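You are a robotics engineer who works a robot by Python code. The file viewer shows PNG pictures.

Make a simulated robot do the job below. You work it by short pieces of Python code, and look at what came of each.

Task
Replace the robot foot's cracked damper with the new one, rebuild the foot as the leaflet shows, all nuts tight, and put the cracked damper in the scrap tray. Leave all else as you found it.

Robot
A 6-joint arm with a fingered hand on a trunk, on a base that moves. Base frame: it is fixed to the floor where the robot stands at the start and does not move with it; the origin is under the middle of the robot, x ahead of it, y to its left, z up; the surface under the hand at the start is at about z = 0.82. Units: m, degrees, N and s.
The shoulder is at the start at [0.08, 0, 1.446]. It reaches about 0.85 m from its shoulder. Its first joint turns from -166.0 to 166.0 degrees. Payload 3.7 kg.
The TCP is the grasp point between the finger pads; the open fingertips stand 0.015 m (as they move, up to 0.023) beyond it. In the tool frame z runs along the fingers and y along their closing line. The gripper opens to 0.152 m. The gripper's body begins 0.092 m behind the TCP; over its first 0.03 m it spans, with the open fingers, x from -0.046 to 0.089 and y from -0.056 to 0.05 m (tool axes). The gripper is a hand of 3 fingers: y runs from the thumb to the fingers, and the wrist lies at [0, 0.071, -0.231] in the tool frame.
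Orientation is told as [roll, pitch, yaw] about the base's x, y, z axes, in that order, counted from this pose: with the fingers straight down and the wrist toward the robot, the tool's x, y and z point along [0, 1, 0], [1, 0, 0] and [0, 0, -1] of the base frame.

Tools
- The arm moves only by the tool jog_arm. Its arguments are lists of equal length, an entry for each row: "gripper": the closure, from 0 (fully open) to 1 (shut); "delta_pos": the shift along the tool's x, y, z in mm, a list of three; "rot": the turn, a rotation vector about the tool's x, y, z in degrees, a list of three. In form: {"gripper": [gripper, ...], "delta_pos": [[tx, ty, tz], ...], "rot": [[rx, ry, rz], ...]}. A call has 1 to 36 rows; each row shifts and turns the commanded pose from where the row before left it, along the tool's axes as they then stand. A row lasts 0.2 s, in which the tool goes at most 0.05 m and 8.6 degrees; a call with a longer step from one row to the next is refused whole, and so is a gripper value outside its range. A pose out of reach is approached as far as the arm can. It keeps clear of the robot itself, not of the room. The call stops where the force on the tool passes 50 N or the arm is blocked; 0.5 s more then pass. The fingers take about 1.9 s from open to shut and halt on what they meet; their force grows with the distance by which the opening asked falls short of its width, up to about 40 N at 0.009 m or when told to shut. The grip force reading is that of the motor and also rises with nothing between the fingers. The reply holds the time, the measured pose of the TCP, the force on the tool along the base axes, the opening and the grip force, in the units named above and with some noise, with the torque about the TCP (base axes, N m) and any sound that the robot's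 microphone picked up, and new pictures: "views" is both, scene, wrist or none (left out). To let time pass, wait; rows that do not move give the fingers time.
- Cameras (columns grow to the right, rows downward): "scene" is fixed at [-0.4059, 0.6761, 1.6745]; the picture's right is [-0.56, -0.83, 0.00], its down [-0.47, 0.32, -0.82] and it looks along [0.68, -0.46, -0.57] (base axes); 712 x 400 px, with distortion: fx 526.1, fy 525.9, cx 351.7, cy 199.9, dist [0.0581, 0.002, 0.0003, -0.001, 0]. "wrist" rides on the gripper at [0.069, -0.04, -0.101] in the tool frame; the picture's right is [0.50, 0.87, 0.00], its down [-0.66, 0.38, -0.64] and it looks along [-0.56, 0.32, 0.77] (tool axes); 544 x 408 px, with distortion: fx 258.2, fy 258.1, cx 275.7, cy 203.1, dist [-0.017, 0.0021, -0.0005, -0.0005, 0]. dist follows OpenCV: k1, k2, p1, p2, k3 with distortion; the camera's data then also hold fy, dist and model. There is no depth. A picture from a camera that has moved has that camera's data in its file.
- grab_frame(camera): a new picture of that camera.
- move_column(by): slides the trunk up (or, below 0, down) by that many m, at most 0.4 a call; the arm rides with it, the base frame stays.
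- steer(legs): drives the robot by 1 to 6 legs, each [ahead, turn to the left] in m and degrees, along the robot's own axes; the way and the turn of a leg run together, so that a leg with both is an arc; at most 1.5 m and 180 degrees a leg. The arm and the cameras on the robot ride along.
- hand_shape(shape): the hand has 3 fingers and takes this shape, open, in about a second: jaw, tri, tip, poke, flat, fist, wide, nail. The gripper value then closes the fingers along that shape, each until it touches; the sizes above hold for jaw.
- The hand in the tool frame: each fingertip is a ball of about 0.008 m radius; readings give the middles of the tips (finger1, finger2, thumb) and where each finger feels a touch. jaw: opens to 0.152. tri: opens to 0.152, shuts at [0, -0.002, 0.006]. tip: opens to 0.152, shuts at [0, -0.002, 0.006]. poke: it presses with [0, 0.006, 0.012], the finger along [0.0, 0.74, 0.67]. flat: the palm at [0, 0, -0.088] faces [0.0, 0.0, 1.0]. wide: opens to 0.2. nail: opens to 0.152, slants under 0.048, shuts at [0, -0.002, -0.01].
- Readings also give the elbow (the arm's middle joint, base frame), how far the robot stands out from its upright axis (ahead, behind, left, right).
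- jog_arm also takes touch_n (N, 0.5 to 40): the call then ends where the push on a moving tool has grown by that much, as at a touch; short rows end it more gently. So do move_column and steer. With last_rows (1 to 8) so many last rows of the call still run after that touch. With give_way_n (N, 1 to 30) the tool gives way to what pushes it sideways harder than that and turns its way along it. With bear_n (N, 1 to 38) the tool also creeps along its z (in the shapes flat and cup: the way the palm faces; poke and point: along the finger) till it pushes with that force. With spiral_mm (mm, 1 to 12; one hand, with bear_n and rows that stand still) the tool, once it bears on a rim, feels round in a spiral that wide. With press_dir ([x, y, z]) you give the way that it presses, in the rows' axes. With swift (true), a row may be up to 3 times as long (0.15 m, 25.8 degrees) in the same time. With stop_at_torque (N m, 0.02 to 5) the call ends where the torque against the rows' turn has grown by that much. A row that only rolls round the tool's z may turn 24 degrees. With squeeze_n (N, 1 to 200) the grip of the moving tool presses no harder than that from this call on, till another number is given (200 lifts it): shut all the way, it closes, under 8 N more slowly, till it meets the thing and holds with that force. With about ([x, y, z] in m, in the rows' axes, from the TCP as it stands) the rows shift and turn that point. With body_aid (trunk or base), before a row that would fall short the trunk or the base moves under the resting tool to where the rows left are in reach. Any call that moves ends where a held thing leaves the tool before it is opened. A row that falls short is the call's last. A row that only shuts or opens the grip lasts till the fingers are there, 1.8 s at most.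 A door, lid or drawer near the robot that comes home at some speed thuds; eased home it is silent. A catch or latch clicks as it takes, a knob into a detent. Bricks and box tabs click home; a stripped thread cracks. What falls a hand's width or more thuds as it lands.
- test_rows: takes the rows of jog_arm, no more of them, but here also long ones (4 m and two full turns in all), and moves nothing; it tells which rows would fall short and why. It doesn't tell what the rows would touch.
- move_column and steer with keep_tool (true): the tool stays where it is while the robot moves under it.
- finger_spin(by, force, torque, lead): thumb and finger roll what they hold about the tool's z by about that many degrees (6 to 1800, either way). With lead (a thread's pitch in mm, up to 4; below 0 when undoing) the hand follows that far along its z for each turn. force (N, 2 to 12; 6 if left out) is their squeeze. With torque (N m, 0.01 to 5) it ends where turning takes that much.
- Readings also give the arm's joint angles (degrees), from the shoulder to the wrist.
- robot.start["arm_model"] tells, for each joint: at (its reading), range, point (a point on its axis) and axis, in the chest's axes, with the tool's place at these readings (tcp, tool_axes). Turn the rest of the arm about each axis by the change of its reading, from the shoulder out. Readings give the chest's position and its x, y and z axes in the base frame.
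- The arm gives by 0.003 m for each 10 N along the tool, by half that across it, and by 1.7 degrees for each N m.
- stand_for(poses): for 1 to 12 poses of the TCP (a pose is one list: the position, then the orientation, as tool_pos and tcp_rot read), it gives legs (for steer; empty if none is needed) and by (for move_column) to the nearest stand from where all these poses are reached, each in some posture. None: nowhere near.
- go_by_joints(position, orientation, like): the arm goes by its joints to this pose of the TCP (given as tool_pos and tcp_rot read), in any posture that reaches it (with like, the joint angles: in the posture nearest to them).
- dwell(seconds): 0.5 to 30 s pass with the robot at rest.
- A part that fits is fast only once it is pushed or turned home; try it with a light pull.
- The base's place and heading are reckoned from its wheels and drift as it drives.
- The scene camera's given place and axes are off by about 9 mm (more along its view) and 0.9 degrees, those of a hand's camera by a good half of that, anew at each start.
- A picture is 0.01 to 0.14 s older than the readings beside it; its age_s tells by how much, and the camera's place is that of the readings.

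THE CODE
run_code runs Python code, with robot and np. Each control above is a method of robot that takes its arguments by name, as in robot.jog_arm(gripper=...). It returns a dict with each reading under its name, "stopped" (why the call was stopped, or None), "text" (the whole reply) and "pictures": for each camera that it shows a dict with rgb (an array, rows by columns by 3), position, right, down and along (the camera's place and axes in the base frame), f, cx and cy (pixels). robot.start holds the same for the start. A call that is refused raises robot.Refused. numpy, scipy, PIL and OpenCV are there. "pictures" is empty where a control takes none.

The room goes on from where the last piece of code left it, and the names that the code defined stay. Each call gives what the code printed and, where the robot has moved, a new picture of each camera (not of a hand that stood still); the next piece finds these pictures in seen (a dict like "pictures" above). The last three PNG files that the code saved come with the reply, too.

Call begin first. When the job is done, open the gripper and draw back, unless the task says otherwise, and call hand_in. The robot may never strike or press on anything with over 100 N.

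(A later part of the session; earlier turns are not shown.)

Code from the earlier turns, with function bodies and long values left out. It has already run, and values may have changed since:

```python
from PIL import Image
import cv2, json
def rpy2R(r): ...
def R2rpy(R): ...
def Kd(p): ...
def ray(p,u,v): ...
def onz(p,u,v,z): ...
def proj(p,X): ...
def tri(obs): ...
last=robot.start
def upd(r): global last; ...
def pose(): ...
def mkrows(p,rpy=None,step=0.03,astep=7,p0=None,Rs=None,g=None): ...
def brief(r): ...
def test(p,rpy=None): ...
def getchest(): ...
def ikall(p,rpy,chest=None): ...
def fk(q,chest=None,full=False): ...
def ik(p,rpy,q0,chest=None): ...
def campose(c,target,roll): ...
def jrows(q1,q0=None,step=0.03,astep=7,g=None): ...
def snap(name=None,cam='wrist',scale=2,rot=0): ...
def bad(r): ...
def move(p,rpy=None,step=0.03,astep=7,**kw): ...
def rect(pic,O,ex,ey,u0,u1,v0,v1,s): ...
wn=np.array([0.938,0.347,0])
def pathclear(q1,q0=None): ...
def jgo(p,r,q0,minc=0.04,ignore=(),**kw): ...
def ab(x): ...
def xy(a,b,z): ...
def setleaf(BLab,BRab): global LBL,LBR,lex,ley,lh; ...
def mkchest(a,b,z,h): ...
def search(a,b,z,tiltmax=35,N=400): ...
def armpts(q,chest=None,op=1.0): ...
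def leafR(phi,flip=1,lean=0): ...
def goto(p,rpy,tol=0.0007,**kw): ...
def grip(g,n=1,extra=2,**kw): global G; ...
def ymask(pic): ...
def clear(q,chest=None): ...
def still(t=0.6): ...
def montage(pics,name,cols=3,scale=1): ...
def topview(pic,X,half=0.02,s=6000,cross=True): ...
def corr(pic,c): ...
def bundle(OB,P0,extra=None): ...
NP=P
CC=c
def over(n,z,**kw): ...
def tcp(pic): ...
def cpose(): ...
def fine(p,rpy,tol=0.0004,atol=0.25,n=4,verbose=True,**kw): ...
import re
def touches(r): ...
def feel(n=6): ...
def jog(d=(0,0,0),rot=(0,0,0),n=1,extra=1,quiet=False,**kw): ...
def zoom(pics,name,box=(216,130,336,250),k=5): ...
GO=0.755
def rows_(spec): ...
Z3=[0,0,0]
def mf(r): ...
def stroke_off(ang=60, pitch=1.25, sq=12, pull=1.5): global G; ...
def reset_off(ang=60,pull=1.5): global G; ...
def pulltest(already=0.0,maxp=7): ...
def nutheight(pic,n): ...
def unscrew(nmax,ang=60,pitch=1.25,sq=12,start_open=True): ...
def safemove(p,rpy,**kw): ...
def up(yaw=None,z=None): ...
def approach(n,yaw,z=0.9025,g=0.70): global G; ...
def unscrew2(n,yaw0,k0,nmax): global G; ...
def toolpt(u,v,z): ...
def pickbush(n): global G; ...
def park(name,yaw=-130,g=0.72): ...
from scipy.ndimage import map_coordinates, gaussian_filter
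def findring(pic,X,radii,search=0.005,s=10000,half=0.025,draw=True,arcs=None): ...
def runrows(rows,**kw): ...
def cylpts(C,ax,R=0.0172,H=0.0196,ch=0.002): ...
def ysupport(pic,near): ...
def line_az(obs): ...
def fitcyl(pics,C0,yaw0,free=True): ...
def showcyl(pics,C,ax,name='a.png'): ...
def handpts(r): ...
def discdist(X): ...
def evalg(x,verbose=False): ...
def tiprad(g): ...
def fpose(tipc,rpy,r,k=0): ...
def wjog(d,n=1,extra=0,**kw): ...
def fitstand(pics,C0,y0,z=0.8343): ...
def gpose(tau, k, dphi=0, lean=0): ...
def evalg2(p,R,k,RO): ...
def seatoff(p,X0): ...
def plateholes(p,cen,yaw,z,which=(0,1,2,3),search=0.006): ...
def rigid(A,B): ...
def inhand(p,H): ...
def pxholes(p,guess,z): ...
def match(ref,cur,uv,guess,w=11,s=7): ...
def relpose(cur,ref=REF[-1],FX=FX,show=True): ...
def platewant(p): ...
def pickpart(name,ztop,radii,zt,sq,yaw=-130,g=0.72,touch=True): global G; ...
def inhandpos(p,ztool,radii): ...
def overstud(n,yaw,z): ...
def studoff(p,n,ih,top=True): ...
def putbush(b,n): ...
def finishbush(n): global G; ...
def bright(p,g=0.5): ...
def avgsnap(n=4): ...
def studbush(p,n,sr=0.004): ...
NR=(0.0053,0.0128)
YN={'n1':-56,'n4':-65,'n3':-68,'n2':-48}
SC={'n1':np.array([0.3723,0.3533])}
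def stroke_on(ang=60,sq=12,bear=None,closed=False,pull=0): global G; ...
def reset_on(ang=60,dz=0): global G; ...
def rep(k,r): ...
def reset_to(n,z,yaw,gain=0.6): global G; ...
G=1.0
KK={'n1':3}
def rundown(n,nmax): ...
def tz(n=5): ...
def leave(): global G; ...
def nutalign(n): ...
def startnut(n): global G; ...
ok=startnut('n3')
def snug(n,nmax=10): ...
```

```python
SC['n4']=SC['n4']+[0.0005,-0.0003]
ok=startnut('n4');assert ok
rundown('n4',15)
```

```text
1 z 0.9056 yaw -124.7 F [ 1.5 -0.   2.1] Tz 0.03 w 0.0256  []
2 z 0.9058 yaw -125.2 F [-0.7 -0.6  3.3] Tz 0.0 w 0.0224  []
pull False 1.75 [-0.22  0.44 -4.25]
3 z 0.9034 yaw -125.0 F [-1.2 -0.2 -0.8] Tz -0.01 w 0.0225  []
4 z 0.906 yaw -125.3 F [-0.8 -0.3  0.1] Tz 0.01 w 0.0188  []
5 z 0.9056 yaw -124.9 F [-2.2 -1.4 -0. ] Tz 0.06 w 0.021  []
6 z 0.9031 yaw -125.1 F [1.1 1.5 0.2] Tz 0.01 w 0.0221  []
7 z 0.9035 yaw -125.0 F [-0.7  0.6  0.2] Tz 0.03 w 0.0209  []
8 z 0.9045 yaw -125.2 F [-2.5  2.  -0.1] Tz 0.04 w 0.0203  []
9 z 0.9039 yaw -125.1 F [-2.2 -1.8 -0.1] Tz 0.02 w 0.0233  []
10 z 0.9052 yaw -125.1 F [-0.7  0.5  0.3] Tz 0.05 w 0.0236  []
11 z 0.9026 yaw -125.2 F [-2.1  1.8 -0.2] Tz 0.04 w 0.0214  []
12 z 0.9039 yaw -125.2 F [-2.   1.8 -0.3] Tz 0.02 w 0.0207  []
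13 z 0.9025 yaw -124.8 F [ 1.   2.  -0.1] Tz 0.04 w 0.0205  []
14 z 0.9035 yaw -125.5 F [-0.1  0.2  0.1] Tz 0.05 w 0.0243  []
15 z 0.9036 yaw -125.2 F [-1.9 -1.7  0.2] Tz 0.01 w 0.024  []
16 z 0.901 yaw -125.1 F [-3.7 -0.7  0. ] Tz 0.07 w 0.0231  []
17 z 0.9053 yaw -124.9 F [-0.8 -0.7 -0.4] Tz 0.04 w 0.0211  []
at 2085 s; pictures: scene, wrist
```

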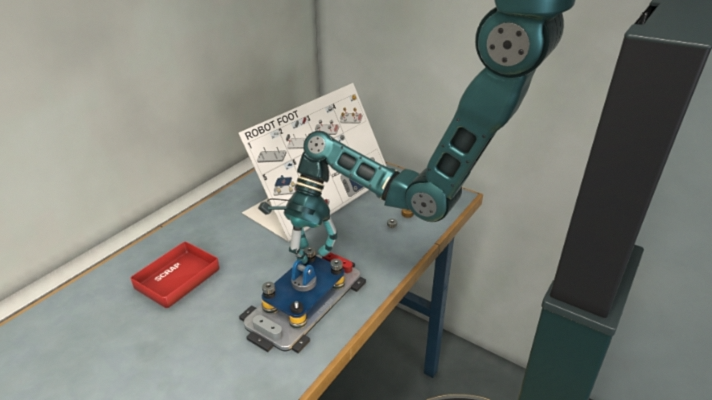

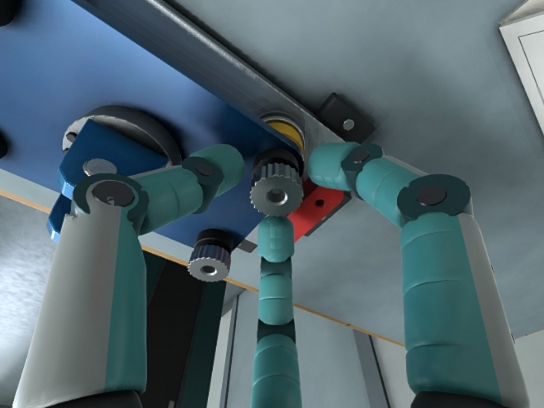

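```python
SC['n4']=SC['n4']+[-0.0005,0.0]
assert snug('n4')
leave()
NP['n2'][:2]=[0.3010,0.3275]
p,i2=pickpart('n2',0.8385,NR,0.838,12,touch=False)
nutalign('n2')
```

```text
18 z 0.9005 yaw -125.1 F [-0.2  1.3 -0.2] Tz 0.0 w 0.0213  []
19 z 0.9014 yaw -125.2 F [2.5 2.6 0.2] Tz 0.03 w 0.0201  []
20 z 0.9026 yaw -124.9 F [-1.2  1.6 -0.1] Tz 0.02 w 0.0214  []
21 z 0.9032 yaw -125.2 F [ 0.6  0.3 -0.5] Tz 0.03 w 0.0197  []
   held Tz 0.013
22 z 0.9015 yaw -124.8 F [-1.5 -1.6 -0.1] Tz 0.01 w 0.0229  []
   held Tz 0.057
23 z 0.9007 yaw -125.0 F [ 2.2 -1.4  0.5] Tz 0.14 w 0.0226  []
   held Tz 0.107
found [-0.375 -1.25   0.   ]
off [ -0.7   2.8 -12.5]
t 2136.6 pos [0.4541, -0.0547, 0.8371] rot [-0.2, -0.2, -130.1] F [0.2, 0.0, -0.2] T [0.01, 0.02, 0.01] w 0.0255 gf 8.1 J [42.1, 5.8, 0.0, 85.9, 38.2, -80.0, 105.3] stop None
   >> mean force: [0.04, -0.12, 0.1]
   >> touch: [[0.0111, 0.0059, 0.0041], [-0.0113, 0.0072, 0.0054], [0.0, -0.0135, 0.0048]]
   >> joints allow a turn about the tool's z of: [50.0, -70.0]
[[0.0107, 0.0054, 0.0049], [-0.0105, 0.007, 0.0055], [0.0002, -0.0131, 0.005]] 0.0255
ih [-2.2  1.5  0. ] e [0.9 2.4 0. ] bush-top [0.8 0. ] z 0.9505 [ -0.43  -0.02 -47.74]
ih [-2.2  1.4 -0. ] e [-0.8  0.4  0. ] bush-top [0.4 0. ] z 0.947 [  0.01   0.02 -48.47]
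t 2156.1 pos [0.3006, 0.329, 0.9051] rot [0.0, 0.0, -48.4] F [-0.2, -1.6, 0.5] T [-0.04, 0.04, 0.0] w 0.0254 gf 12.4 J [-26.5, 10.5, 0.0, 94.1, 40.4, -98.1, 103.3] stop stopped in row 22: the force on the tool changed by as much as was asked; the commanded pose now lies on the row's line, as far along as the tool got
   >> touch: [[0.0109, 0.0053, 0.0043], [-0.0126, 0.0069, 0.0047], [-0.0007, -0.0132, 0.004]]
   >> joints allow a turn about the tool's z of: [60.0, -30.0]
   >> stopped in row 22: the force on the tool changed by as much as was asked; the commanded pose now lies on the row's line, as far along as the tool got
[-1.15, -2.42, 0.58] [[0.0116, 0.0052, 0.0046], [-0.0127, 0.0071, 0.0053], [-0.0004, -0.013, 0.005]] [0.3012 0.3294 0.9056] [ -0.1055   0.0979 -48.3302]
at 2157 s; pictures: scene, wrist, b.png, a.png
```

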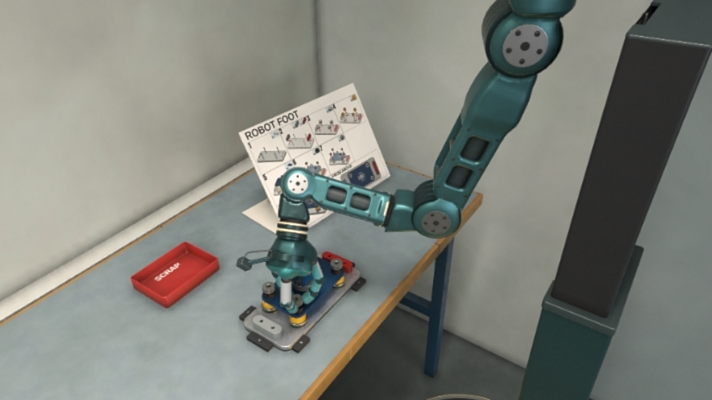

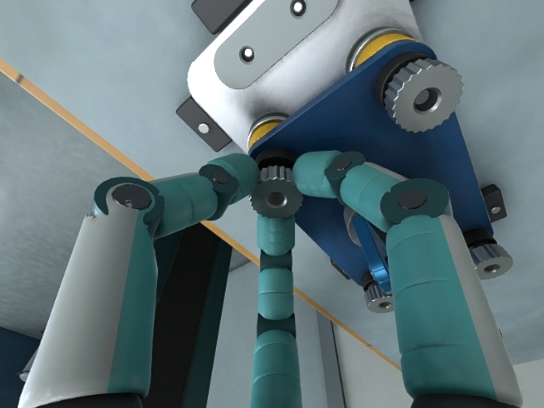

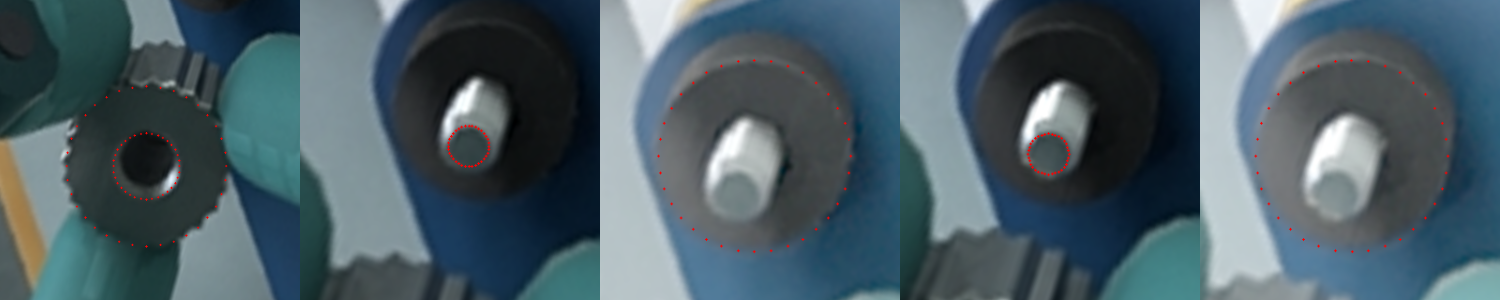

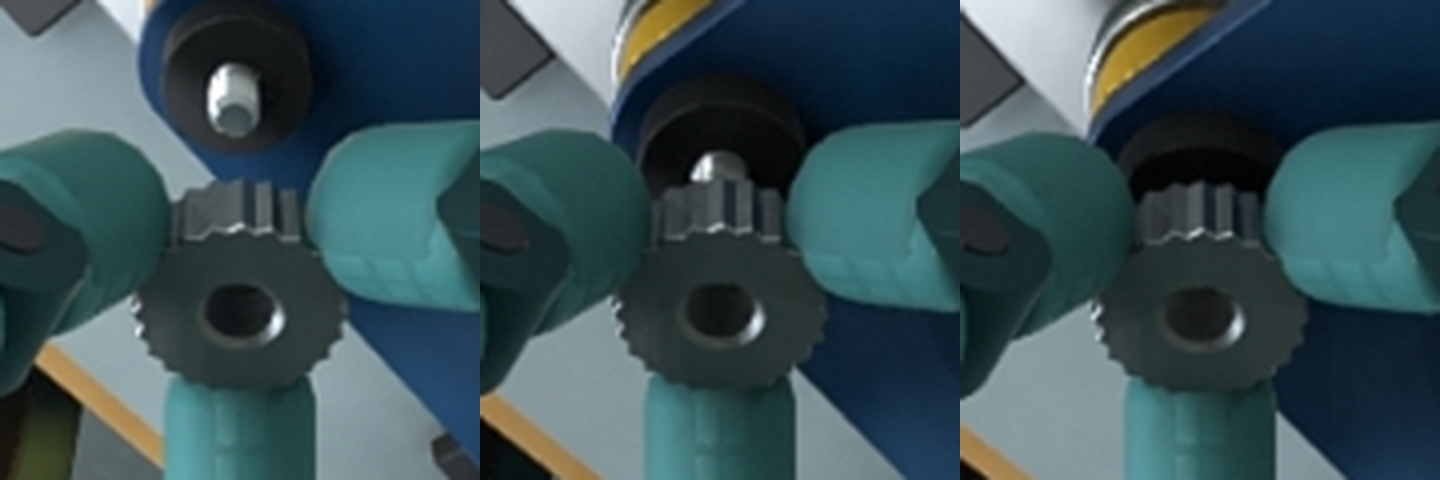

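```python
r=wjog([-0.0004,-0.0009,0],n=1,extra=3,quiet=True);print(mf(r))
SC['n2']=SC['n2']+[-0.0003,-0.0012]
ok=startnut('n2');assert ok
rundown('n2',15)
```

```text
[-0.49 -1.08  0.49]
1 z 0.9048 yaw -108.2 F [-0.3 -0.3  1.9] Tz -0.01 w 0.0252  []
2 z 0.9047 yaw -108.0 F [-0.4 -0.1  2.8] Tz 0.04 w 0.0201  []
pull False 1.75 [-0.12 -0.49 -3.3 ]
3 z 0.9051 yaw -108.0 F [ 1.9  1.9 -2.1] Tz 0.03 w 0.0222  []
4 z 0.9056 yaw -107.9 F [-1.1 -1.1 -0.4] Tz 0.03 w 0.0227  []
5 z 0.9041 yaw -108.3 F [ 2.7 -2.4 -0.2] Tz 0.05 w 0.0227  []
6 z 0.9035 yaw -108.4 F [-1.8 -1.2 -0.6] Tz 0.01 w 0.0224  []
7 z 0.9038 yaw -107.9 F [-1.2 -0.2 -0.2] Tz 0.02 w 0.0205  []
8 z 0.903 yaw -107.9 F [-0.9  0.  -0. ] Tz 0.01 w 0.0193  []
9 z 0.9021 yaw -108.4 F [-2.8  1.   0.1] Tz 0.04 w 0.0227  []
10 z 0.9047 yaw -107.9 F [ 1.3  1.2 -0.3] Tz -0.01 w 0.0218  []
11 z 0.9022 yaw -108.2 F [-0.5  3.2 -1.8] Tz 0.03 w 0.0217  []
12 z 0.9026 yaw -107.7 F [-0.2  1.4 -0.3] Tz 0.0 w 0.0197  []
13 z 0.9031 yaw -108.3 F [-2.4  1.3  0.2] Tz 0.03 w 0.022  []
14 z 0.9042 yaw -108.3 F [ 1.5 -1.7  0.5] Tz 0.03 w 0.0223  []
15 z 0.9013 yaw -108.2 F [-0.4 -1.1  0.3] Tz 0.02 w 0.0224  []
16 z 0.9039 yaw -108.1 F [-0.4 -0.4  0.1] Tz 0.03 w 0.0234  []
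17 z 0.9029 yaw -108.1 F [1.2 2.  0.5] Tz 0.02 w 0.023  []
at 2264 s; pictures: scene, wrist
```

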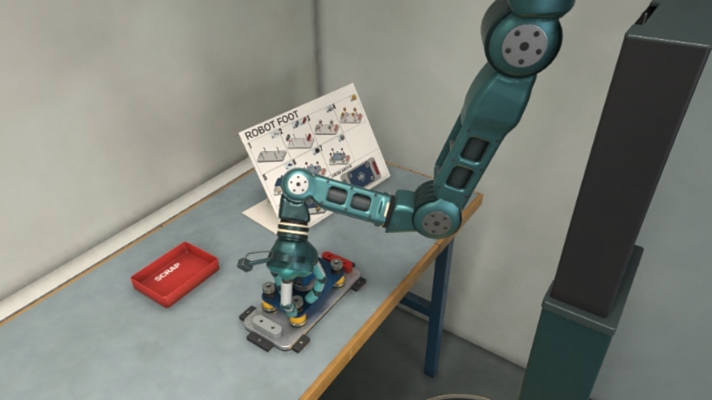

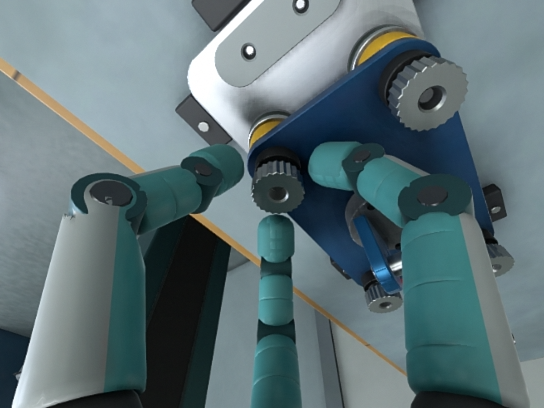

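```python
assert snug('n2')
TL={}
def tighten(n,target=0.33,sq=28,maxstrokes=4):
    global G
    log=TL.setdefault(n,[])
    for s in range(maxstrokes):
        G=1.0;r=runrows(rows_([(1,Z3,Z3)]*5),quiet=True,squeeze_n=sq);t0=tz(3);y0=last['tcp_rot'][2];p0=snap()
        print(' grip',last['grasp_force'],last['tool_pos'],touches(last),'T0',t0)
        a=0;t=0
        while a<59:
            st=15 if t<target-0.07 else 7.5
            st=min(st,60-a)
            r=runrows(rows_([(1,[0,0,st/360/2],[0,0,st/2])]*2+[(1,Z3,Z3)]),quiet=True,stop_at_torque=0.45);a+=st
            t=tz(4);log.append((s,a,t));print('  ',s,a,round(y0-last['tcp_rot'][2],1),t,last['mean force'],(r['stopped'] or '')[:40],[l for l in r['text'].split('\n') if re.search('sound|click|crack|thud|micro',l)])
            if t>=target: break
        p1=snap()
        if t>=target: return p0,p1
        runrows(rows_([(1,Z3,[0,0,-1.5])]),quiet=True)
        reset_to(n,0.9018,YN[n])
    return p0,p1
p0,p1=tighten('n2',target=0.30)
zoom([p0,p1],'a.png',box=(226,140,326,240),k=6)
```

```text
18 z 0.9034 yaw -107.9 F [-1.1  2.7  0.1] Tz 0.03 w 0.0221  []
19 z 0.9016 yaw -108.2 F [1.2 1.1 0.2] Tz 0.0 w 0.0239  []
20 z 0.9019 yaw -108.2 F [-0.2  2.4  0.4] Tz 0.02 w 0.0219  []
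21 z 0.9015 yaw -108.0 F [-0.3 -0.1 -0.1] Tz 0.07 w 0.0204  []
   held Tz 0.013
22 z 0.9017 yaw -108.2 F [-0.4  3.2  0.1] Tz 0.07 w 0.0182  []
   held Tz 0.06
23 z 0.9017 yaw -107.9 F [-1.2  2.8  0. ] Tz 0.15 w 0.0231  []
   held Tz 0.157
 grip 27.8 [0.3001, 0.3268, 0.9032] [[0.0119, 0.0086, 0.006], [-0.0111, 0.0058, 0.005], [0.0004, -0.0121, 0.005]] T0 0.113
   0 15 14.7 0.193 [-2.02, 1.17, 0.04]  []
   0 30 29.8 0.225 [-2.02, 1.55, -1.79]  []
   0 45 44.7 0.255 [-0.92, 3.25, -2.87]  []
   0 52.5 52.2 0.275 [-1.8, 2.29, -2.91]  []
   0 60.0 59.8 0.312 [-1.34, 3.23, -2.79]  []
at 2321 s; pictures: scene, wrist, a.png
```

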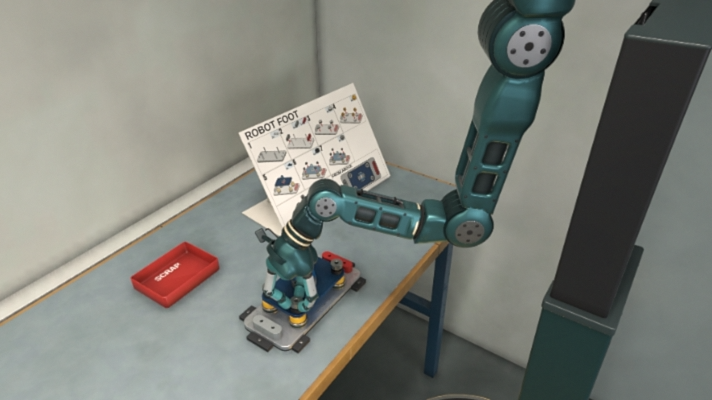

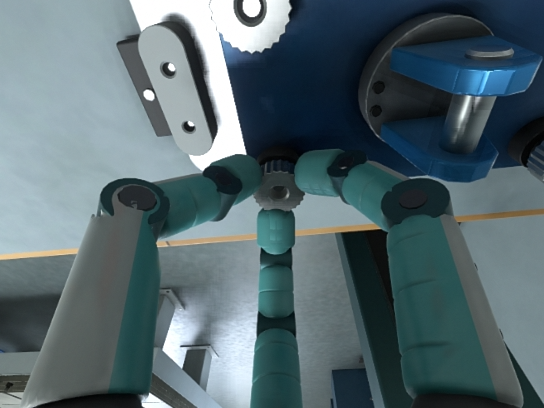

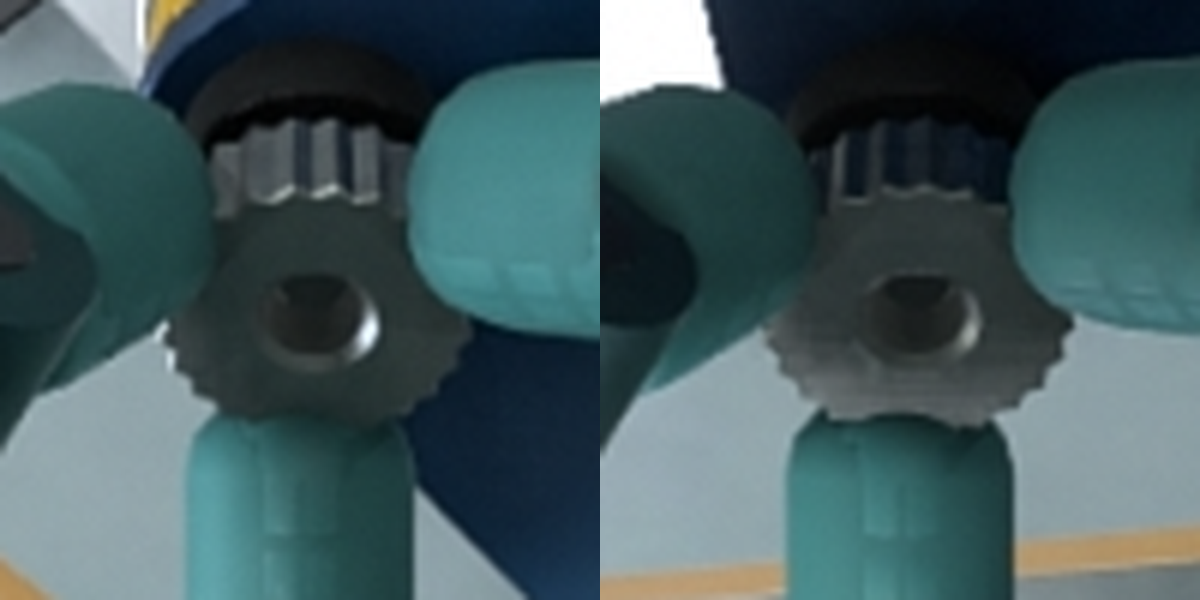

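```python
y0=last['tcp_rot'][2]
for i in range(4):
    r=runrows(rows_([(1,Z3,[0,0,-2.5])]*2+[(1,Z3,Z3)]),quiet=True);print(round(y0-last['tcp_rot'][2],1),tz(5),last['mean force'])
for i in range(4):
    r=runrows(rows_([(1,Z3,[0,0,2.5])]*2+[(1,Z3,Z3)]),quiet=True,stop_at_torque=0.7);print(round(y0-last['tcp_rot'][2],1),tz(5),last['mean force'])
```

```text
-4.8 0.054 [-0.89, 2.64, -2.33]
-9.2 -0.156 [0.04, 1.94, -2.43]
-14.4 -0.248 [-1.65, 1.95, -0.13]
-19.4 -0.218 [-1.48, 3.07, -2.29]
-14.9 0.108 [-0.54, 3.5, 0.04]
-10.1 0.29 [-2.17, 1.49, -0.14]
-5.2 0.296 [1.49, 1.95, -0.03]
-0.3 0.318 [1.28, 2.29, -0.33]
at 2350 s; pictures: scene, wrist
```

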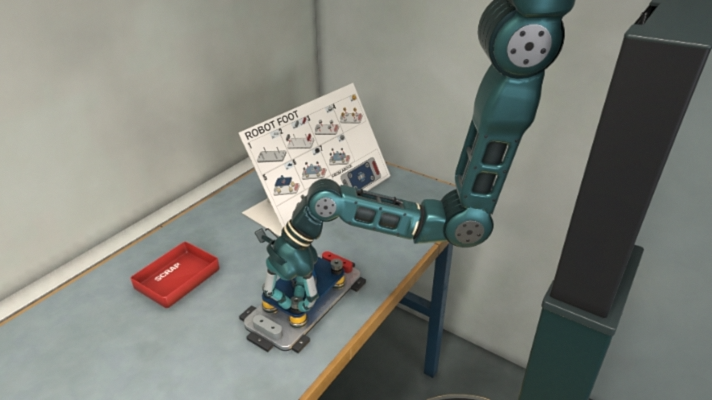

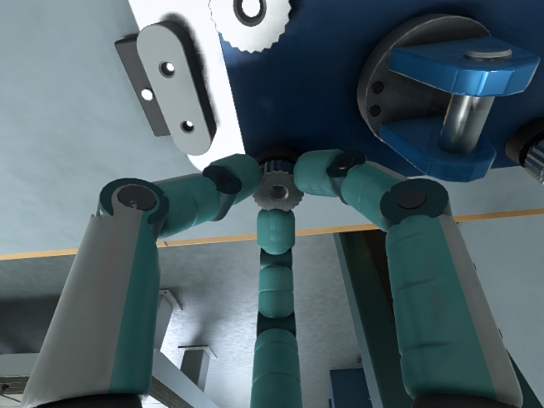

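```python
def unload(): runrows(rows_([(1,Z3,[0,0,-4]),(1,Z3,Z3)]),quiet=True)
unload();reset_to('n2',0.9015,YN['n2'])
def tighten(n,target=0.38,sq=34,maxstrokes=4):
    global G
    log=TL.setdefault(n,[])
    for s in range(maxstrokes):
        G=1.0;r=runrows(rows_([(1,Z3,Z3)]*5),quiet=True,squeeze_n=sq);t0=tz(2);y0=last['tcp_rot'][2];p0=snap()
        print(' grip',last['grasp_force'],last['tool_pos'],touches(last),'T0',t0)
        a=0;t=0
        while a<59:
            st=15 if t<target-0.06 else 7.5
            st=min(st,60-a)
            r=runrows(rows_([(1,[0,0,st/360/2],[0,0,st/2])]*2+[(1,Z3,Z3)]),quiet=True,stop_at_torque=0.5);a+=st
            t=tz(5);log.append((s,a,t));print('  ',s,a,round(y0-last['tcp_rot'][2],1),t,last['mean force'],(r['stopped'] or '')[:40],[l for l in r['text'].split('\n') if re.search('sound|click|crack|thud|micro',l)])
            if t>=target-0.005: break
        p1=snap();unload()
        if t>=target-0.005:
            G=GO;runrows(rows_([(GO,Z3,Z3)]*3),quiet=True);return p0,p1
        reset_to(n,0.9015,YN[n])
    raise RuntimeError('not tight')
def gonut(n):
    global G
    leave();G=0.72
    safemove(np.r_[SC[n],0.965],[0,0,-85],quiet=True)
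    safemove(np.r_[SC[n],0.925],[0,0,YN[n]],quiet=True)
    fine(np.r_[SC[n],0.922],[0,0,YN[n]],n=1,verbose=False)
    fine(np.r_[SC[n],0.9018],[0,0,YN[n]],n=2,touch_n=4)
a=tighten('n2')
gonut('n4');b=tighten('n4')
zoom(list(a)+list(b),'a.png',box=(226,140,326,240),k=4)
```

```text
grip 34.3 [0.3012, 0.327, 0.9012] [[0.0112, 0.007, 0.0059], [-0.0133, 0.0056, 0.0054], [0.0013, -0.0131, 0.0044]] T0 0.165
   0 15 14.7 0.206 [1.36, 1.38, 0.01]  []
   0 30 29.5 0.338 [0.73, -0.52, 0.16]  []
   0 37.5 37.0 0.37 [0.71, 0.92, 0.45]  []
   0 45.0 44.5 0.392 [2.05, -1.46, -0.05]  []
fine 1 err mm [0.1 0.  0.6] [ 0.   -0.14 -0.02] read [-0.1  1.1 -1.9] F [0.5, -1.2, 0.0]
 grip 34.6 [0.4181, 0.2234, 0.9] [[0.0115, 0.0076, 0.0063], [-0.0127, 0.0073, 0.0047], [0.001, -0.0119, 0.0056]] T0 0.115
   0 15 14.8 0.224 [0.77, 1.59, -2.37]  []
   0 30 29.6 0.26 [1.13, 2.31, -2.45]  []
   0 45 44.3 0.292 [1.54, 1.37, -2.29]  []
   0 60 59.4 0.352 [3.26, 0.03, -2.35]  []
 grip 34.0 [0.4185, 0.2202, 0.9006] [[0.0107, 0.0071, 0.0055], [-0.0132, 0.0061, 0.0057], [0.0012, -0.0133, 0.0044]] T0 0.145
   1 15 14.7 0.23 [0.02, 2.54, 0.13]  []
   1 30 29.6 0.36 [1.4, 1.56, -0.06]  []
   1 37.5 37.1 0.398 [-0.6, -0.74, 0.36]  []
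at 2422 s; pictures: scene, wrist, a.png
```

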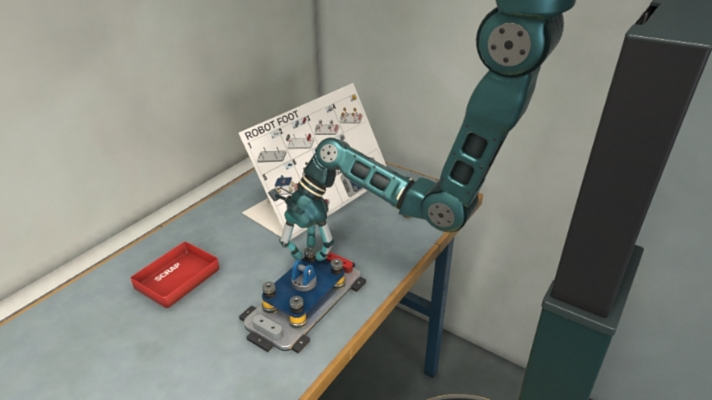

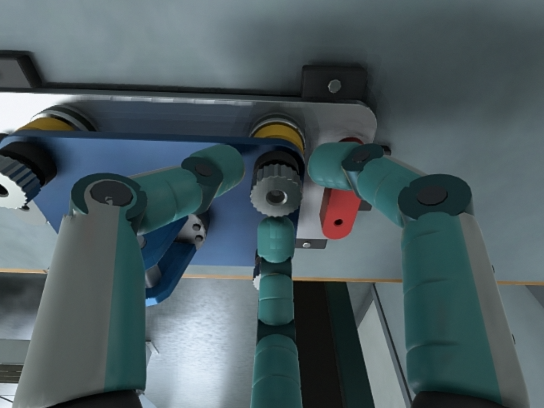

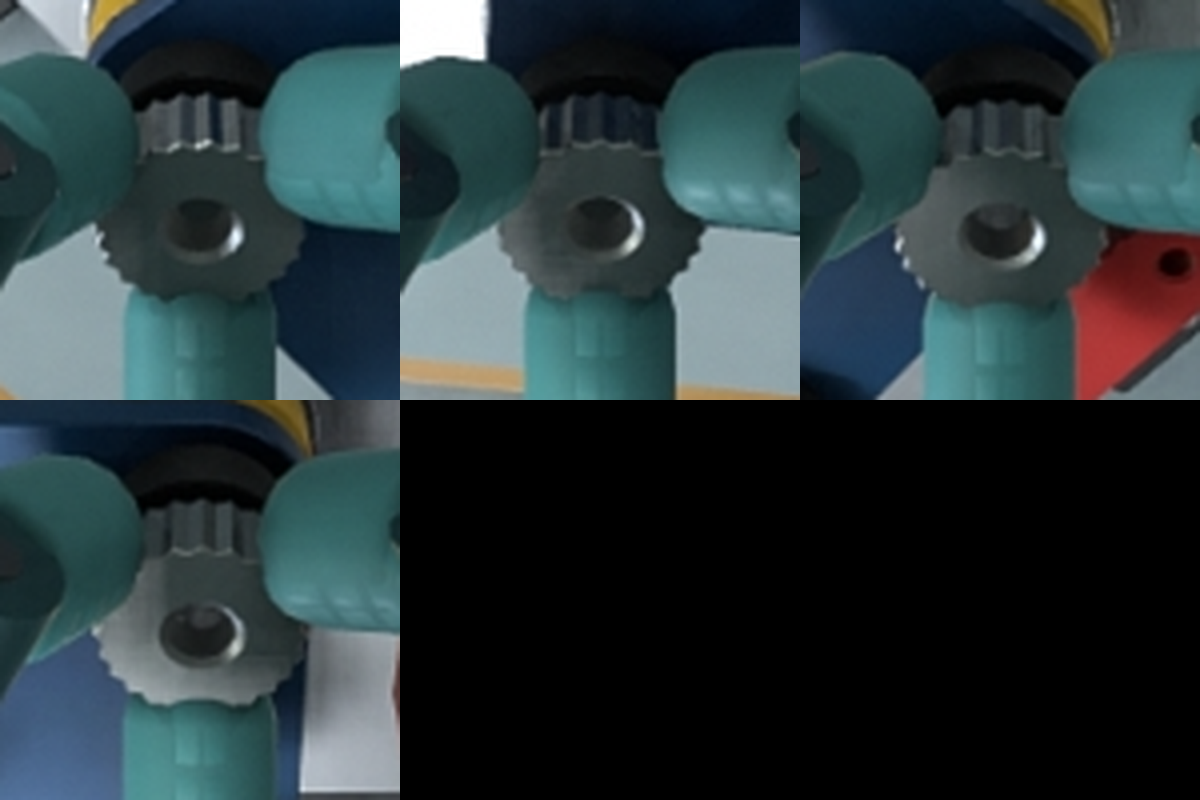

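```python
gonut('n1');a=tighten('n1')
gonut('n3');b=tighten('n3')
zoom(list(a)+list(b),'a.png',box=(226,140,326,240),k=4)
```

```text
fine 1 err mm [ 0.86 -1.63 -0.34] [ 0.04 -0.01  0.06] read [-1.   0.6 -0.3] F [-0.7, 0.4, 0.1]
 grip 34.0 [0.3732, 0.3527, 0.9005] [[0.0104, 0.0071, 0.0052], [-0.0118, 0.0058, 0.0051], [0.0003, -0.0131, 0.0052]] T0 0.05
   0 15 15.0 0.112 [0.9, 1.04, -1.62]  []
   0 30 29.9 0.144 [1.68, 2.63, -2.48]  []
   0 45 44.3 0.156 [0.52, 1.6, -2.4]  []
   0 60 59.5 0.216 [1.61, 2.13, -0.31]  []
 grip 33.7 [0.3722, 0.3524, 0.8993] [[0.0118, 0.0085, 0.005], [-0.0111, 0.0061, 0.0053], [0.0013, -0.0124, 0.0043]] T0 0.165
   1 15 14.7 0.264 [-1.28, -0.35, -0.01]  []
   1 30 29.5 0.282 [-2.89, -0.02, 0.08]  []
   1 45 44.5 0.348 [-3.28, 1.36, 0.06]  []
   1 52.5 51.9 0.38 [-2.87, 2.17, -0.16]  []
fine 1 err mm [-1.68  0.08  0.39] [-0.09  0.17  0.1 ] read [0.  0.8 1. ] F [0.3, -0.6, 0.2]
 grip 33.6 [0.3459, 0.1973, 0.9011] [[0.0129, 0.0076, 0.0052], [-0.0112, 0.0078, 0.0052], [0.0007, -0.0098, 0.0051]] T0 -0.005
   0 15 15.0 0.024 [-2.39, 4.2, 0.1]  []
   0 30 29.9 0.048 [0.63, 4.76, -0.14]  []
   0 45 44.9 0.086 [1.29, 4.84, -0.02]  []
   0 60 59.8 0.12 [2.52, 3.38, 0.04]  []
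 grip 33.9 [0.3476, 0.1955, 0.9012] [[0.0121, 0.0079, 0.0056], [-0.0113, 0.0057, 0.0051], [0.0001, -0.0134, 0.0045]] T0 0.105
   1 15 14.8 0.14 [1.21, 2.25, -0.07]  []
   1 30 29.5 0.186 [0.63, 1.42, -3.02]  []
   1 45 44.6 0.226 [2.67, -0.09, 0.0]  []
   1 60 59.4 0.296 [2.32, 3.16, -2.66]  []
 grip 33.7 [0.3464, 0.1971, 0.9013] [[0.0117, 0.0079, 0.0052], [-0.012, 0.0068, 0.0043], [0.0011, -0.0129, 0.0053]] T0 0.145
   2 15 14.6 0.266 [0.96, 1.65, 0.67]  []
   2 30 29.6 0.296 [-0.26, -0.9, -0.03]  []
   2 45 44.6 0.38 [1.1, -2.35, -2.38]  []
at 2544 s; pictures: scene, wrist, a.png
```

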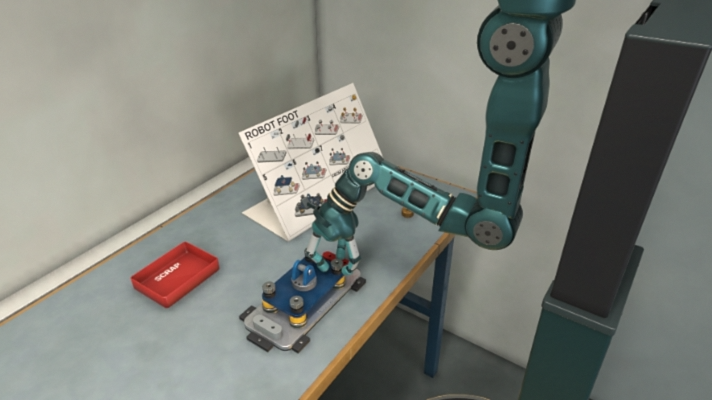

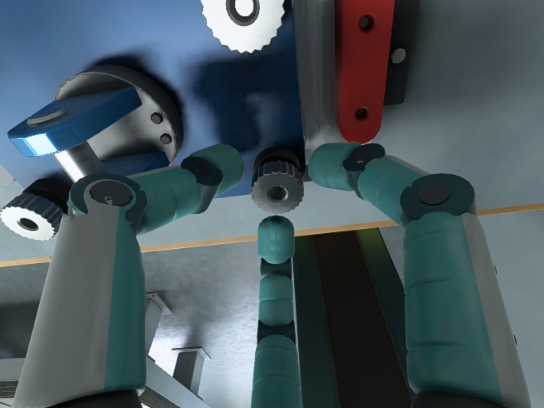

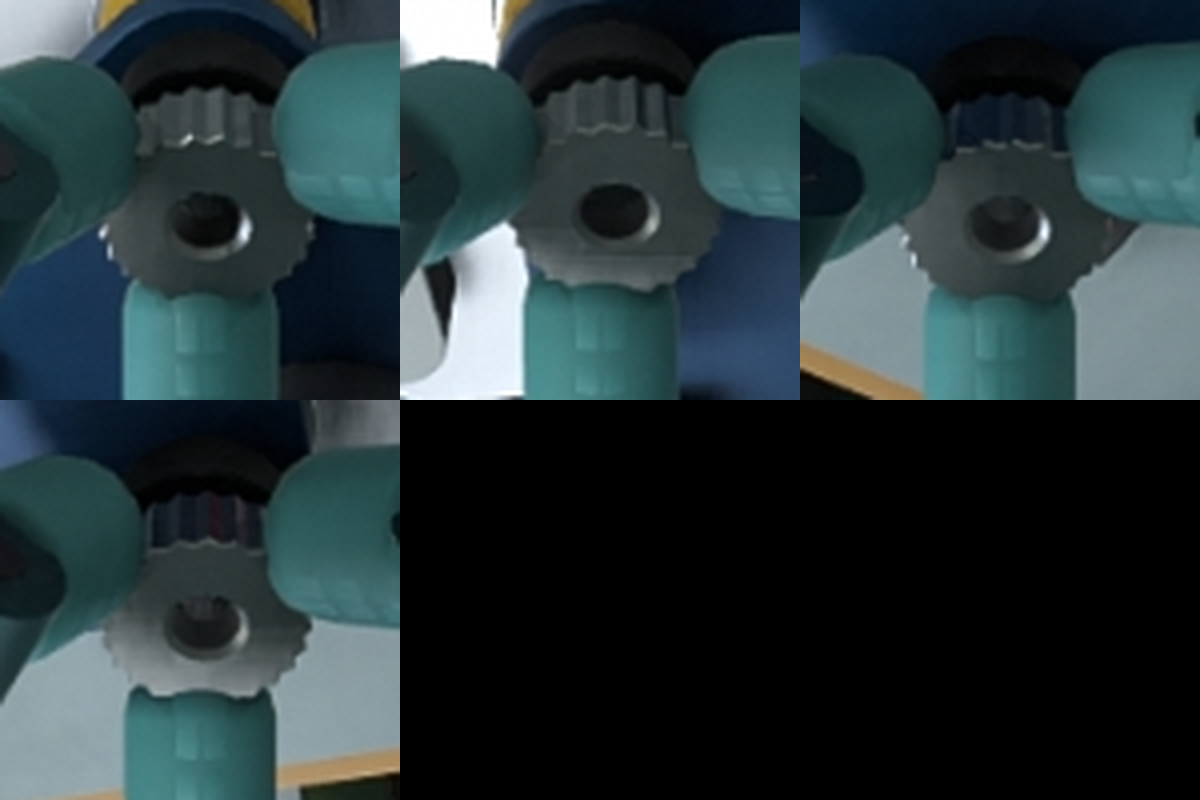

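```python
def teeth(p,N=None,show=False):
    c=corr(p,CC);pp,R=tcp(p);X,im=findring(c,np.r_[pp[:2],0.9015],NR,search=0.004,half=0.018,s=8000)
    tv=topview(c,X,0.018,8000,cross=False).astype(float);g=tv.mean(2);cc_=g.shape[0]/2
    th=np.linspace(0,2*np.pi,720,endpoint=False)
    prof=np.mean([map_coordinates(g,[cc_-r*8000*np.sin(th),cc_+r*8000*np.cos(th)],order=1) for r in (0.0124,0.0127,0.013)],0)
    inner=np.mean([map_coordinates(g,[cc_-r*8000*np.sin(th),cc_+r*8000*np.cos(th)],order=1) for r in (0.0108,0.0113)],0)
    outer=np.mean([map_coordinates(g,[cc_-r*8000*np.sin(th),cc_+r*8000*np.cos(th)],order=1) for r in (0.0142,0.0147)],0)
    from scipy.ndimage import gaussian_filter1d as gf
    w=gf(inner-outer,20,mode='wrap');v=(prof-gf(prof,25,mode='wrap'))*w
    cam=np.arctan2(*(p['position']-X)[[1,0]]);v=v*(np.cos(th-cam)<0.2)
    F=np.fft.fft(v)
    if N is None: return np.abs(F[15:36]).round(-3)/1000
    return (-np.degrees(np.angle(F[N]))/N)%(360/N)
pa=snap();print(teeth(pa),teeth(a[1]),sep='\n')
```

```text
[ 36.  36.  44.  34.  44.  84. 117. 116. 147. 133. 105.  93.  45.   7.   8.  21.  12.   8.   6.  10.   9.]
[ 54.  73. 100.  86. 107. 140. 130. 108. 163. 155. 116. 132. 134. 108.  99. 100.  90.  73.  59.  50.  34.]
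at 2544 s; pictures: none, as the robot has not moved
```

```python
def retight(n,target=0.38,sq=34,maxstrokes=3):
    global G
    tot=0
    for s in range(maxstrokes):
        ph=teeth(snap(),24)
        def step():
            nonlocal ph,tot
            q=teeth(snap(),24);d=(ph-q+4)%15-4;ph=q;tot+=d;return round(tot,1)
        G=1.0;r=runrows(rows_([(1,Z3,Z3)]*5),quiet=True,squeeze_n=sq);line=[('grip',tz(2),step())]
        a=0;t=0
        while a<59:
            r=runrows(rows_([(1,[0,0,.01],[0,0,3.75])]*2+[(1,Z3,Z3)]),quiet=True,stop_at_torque=0.5);a+=7.5
            t=tz(3)
            if t>target-0.04: t=round((t+tz(3))/2,3)
            line.append((a,t,step()))
            snd=[l for l in r['text'].split('\n') if re.search('sound|click|crack|thud|micro',l)]
            if snd or r['stopped']: print(snd,r['stopped'])
            if t>=target-0.005: break
        print(n,[(x[0],float(x[1]),float(x[2])) for x in line]);unload()
        if t>=target-0.005:
            G=GO;runrows(rows_([(GO,Z3,Z3)]*3),quiet=True);print(n,'turned',step());return tot
        reset_to(n,0.9012,YN[n])
    raise RuntimeError('not tight')
gonut('n2');retight('n2')
gonut('n4');retight('n4')
```

```text
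fine 1 err mm [-0.06  0.51 -0.04] [-0.22 -0.    0.15] read [ 0.3  1.2 -0.7] F [0.0, -0.2, 0.7]
n2 [('grip', -0.06, -1.2), (7.5, 0.277, 0.5), (15.0, 0.337, 2.0), (22.5, 0.371, 7.8), (30.0, 0.379, 14.2)]
n2 turned 14.4
fine 1 err mm [ 1.31 -0.01  0.13] [-0.08  0.23 -0.45] read [-0.6 -0.   0.7] F [0.0, 0.8, 0.0]
n4 [('grip', -0.135, -0.4), (7.5, 0.32, 1.7), (15.0, 0.348, 9.2), (22.5, 0.335, 11.8), (30.0, 0.4, 18.2)]
n4 turned 17.5
at 2601 s; pictures: scene, wrist
```

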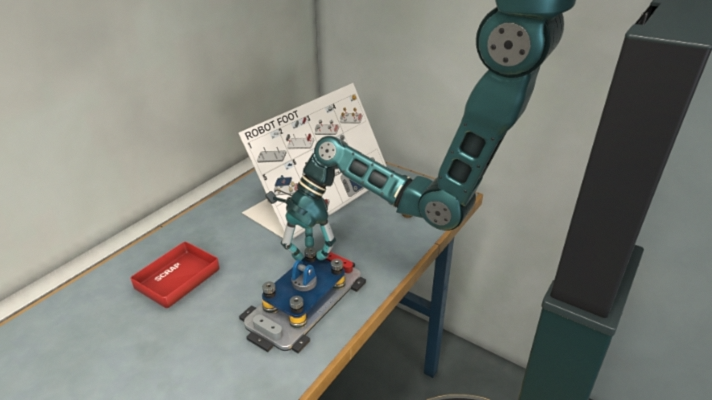

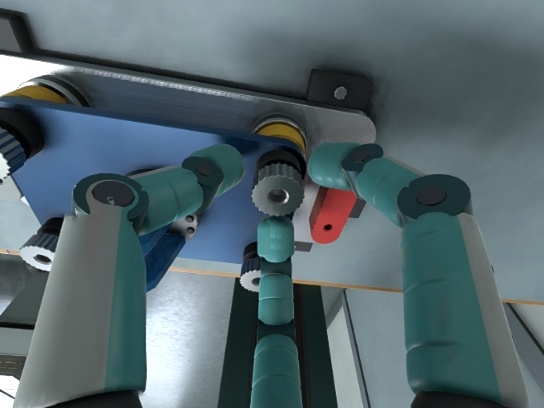

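```python
gonut('n1');retight('n1')
gonut('n3');retight('n3')
```

```text
fine 1 err mm [1.16 1.07 0.23] [ 0.28  0.34 -0.35] read [ 0.3 -1.1 -0.9] F [0.3, 1.0, 0.0]
n1 [('grip', 0.035, 0.4), (7.5, 0.358, 0.3), (15.0, 0.389, -0.8)]
n1 turned 7.5
fine 1 err mm [-0.3  -0.4   0.36] [ 0.14 -0.2   0.15] read [ 0.4 -0.2 -0.5] F [0.2, 0.1, 0.1]
n3 [('grip', -0.075, -1.4), (7.5, 0.32, 0.0), (15.0, 0.348, 0.2), (22.5, 0.37, 6.3), (30.0, 0.403, 12.0)]
n3 turned 12.4
at 2655 s; pictures: scene, wrist
```

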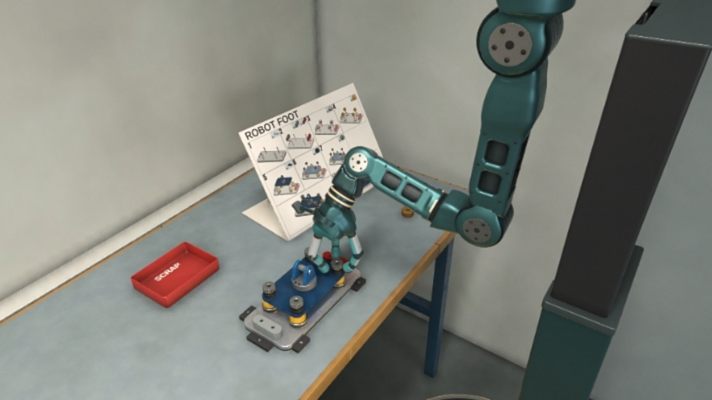

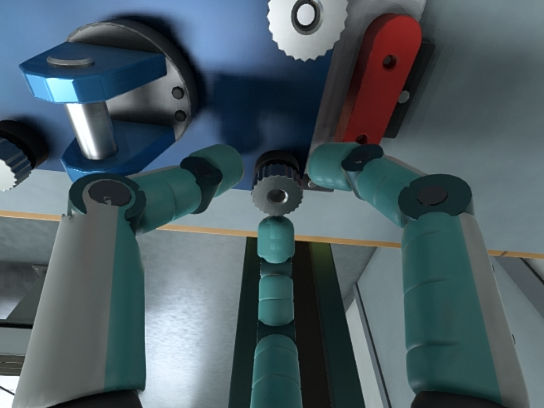

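```python
gonut('n2');retight('n2',0.37)
gonut('n4');retight('n4',0.37)
leave()
G=0.5
views=[]
for (a_,b_,z_,y_) in ((0.47,0.135,0.985,-100),(0.50,0.135,0.94,-100)):
    if z_<0.96: continue
    safemove(xy(a_,b_,z_),[0,0,y_],quiet=True);still(0.6);views.append(avgsnap(2))
Image.fromarray(views[0]['rgb']).crop((100,20,460,230)).resize((1440,840),Image.LANCZOS).save('a.png')
```

```text
fine 1 err mm [-0.82  2.75 -0.13] [-0.19  0.24 -0.08] read [-0.5 -0.4  1.5] F [-0.2, 0.1, -0.4]
n2 [('grip', 0.01, 0.5), (7.5, 0.355, 2.8), (15.0, 0.426, 9.4)]
n2 turned 9.0
fine 1 err mm [ 1.34  1.25 -0.84] [-0.1  -0.06 -0.13] read [-0.2 -0.1  0.5] F [0.9, -0.2, 0.6]
n4 [('grip', 0.025, 1.0), (7.5, 0.401, 2.9)]
n4 turned 13.8
at 2702 s; pictures: scene, wrist, a.png
```

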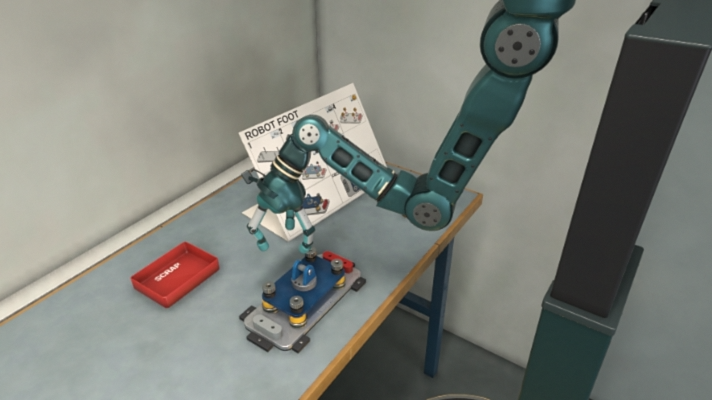

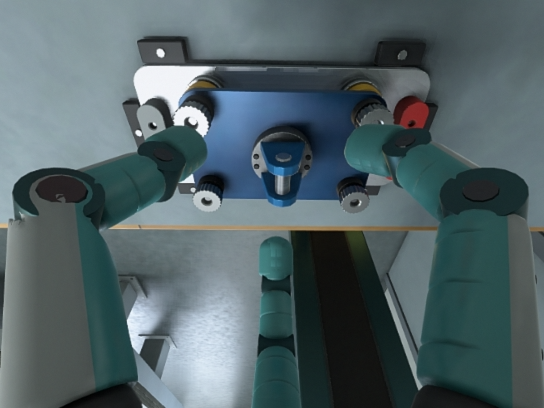

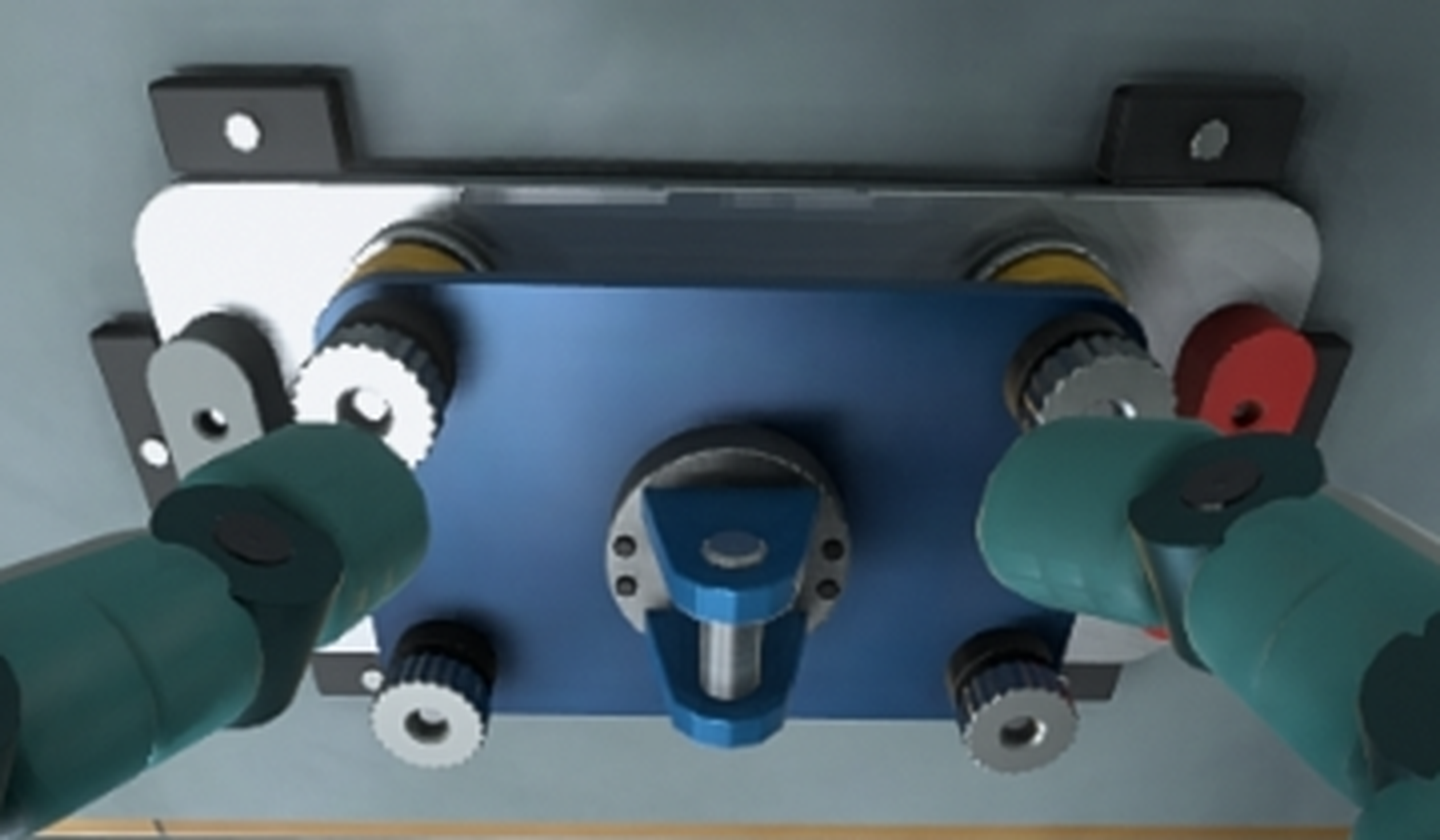

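```python
c0_=getchest()
for d in (0.12,0.17,0.22):
    for y_ in (-90,-70):
        ch=(c0_[0]+d*wn,c0_[1]);q,e=ik(xy(0.724,0.247,0.842),[0,0,y_],[-10,30,0,60,30,-70,120],ch);print(d,y_,q.round(),round(e,4),clear(q,ch))
p,i2=pickpart('old',0.838,(0.0052,0.015),0.836,12,yaw=-135,g=0.66)
r=still(2);print(touches(r),r['width']);p2=snap()
montage(i2,'b.png',2);zoom([p,p2],'a.png',box=(216,130,336,250),k=4)
```

```text
0.12 -90 [-23.  54.   0.   3.  45. -36. 103.] 0.1253 {'leaf': 0.148, 'wall': 0.179, 'table': 0.016, 'foot': 0.14}
0.12 -70 [-22.  55.   0.   3.  45. -50.  86.] 0.1681 {'leaf': 0.139, 'wall': 0.201, 'table': 0.023, 'foot': 0.135}
0.17 -90 [-25.  37.   0.  37.  37. -49. 117.] 0.0 {'leaf': 0.146, 'wall': 0.162, 'table': 0.006, 'foot': 0.157}
0.17 -70 [-24.  49.   0.  11.  48. -53.  86.] 0.01 {'leaf': 0.139, 'wall': 0.174, 'table': 0.008, 'foot': 0.164}
0.22 -90 [-28.  24.   0.  60.  31. -56. 127.] 0.0 {'leaf': 0.141, 'wall': 0.162, 'table': 0.006, 'foot': 0.144}
0.22 -70 [-26.  29.   0.  51.  39. -66. 105.] 0.0 {'leaf': 0.132, 'wall': 0.172, 'table': 0.006, 'foot': 0.16}
found [-3.5625  0.9375  0.    ]
off [  0.4  -0.1 -14.8]
t 2711.6 pos [0.4682, -0.1248, 0.8357] rot [0.0, -0.3, -134.8] F [0.4, 0.6, 0.5] T [-0.02, -0.01, -0.02] w 0.0519 gf 0.1 J [50.9, 12.4, 0.0, 76.8, 39.0, -80.5, 100.3] stop stopped in row 4: the force on the tool changed by as much as was asked; the commanded pose now lies on the row's line, as far along as the tool got
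   >> touch: [[0.0299, 0.0138, 0.0159], -, -]
   >> joints allow a turn about the tool's z of: [60.0, -280.0]
   >> stopped in row 4: the force on the tool changed by as much as was asked; the commanded pose now lies on the row's line, as far along as the tool got
down 0.8357 [[0.0299, 0.0138, 0.0159], None, None]
t 2713.6 pos [0.4684, -0.1249, 0.8355] rot [0.0, -0.3, -134.8] F [0.4, -0.8, 0.7] T [0.04, -0.01, -0.06] w 0.0337 gf 11.9 J [50.9, 12.4, 0.0, 76.8, 39.0, -80.5, 100.3] stop None
   >> mean force: [-0.01, 0.0, 0.3]
   >> touch: [[0.0143, 0.0092, 0.0051], [-0.0146, 0.008, 0.0051], [0.0016, -0.0168, 0.0044]]
   >> joints allow a turn about the tool's z of: [60.0, -280.0]
[[0.0141, 0.0088, 0.0047], [-0.0152, 0.0073, 0.0048], [0.0016, -0.017, 0.005]] 0.0337
[[0.0135, 0.0086, 0.0047], [-0.0152, 0.0085, 0.0051], [0.0009, -0.0165, 0.0053]] 0.0337
at 2717 s; pictures: scene, wrist, b.png, a.png
```

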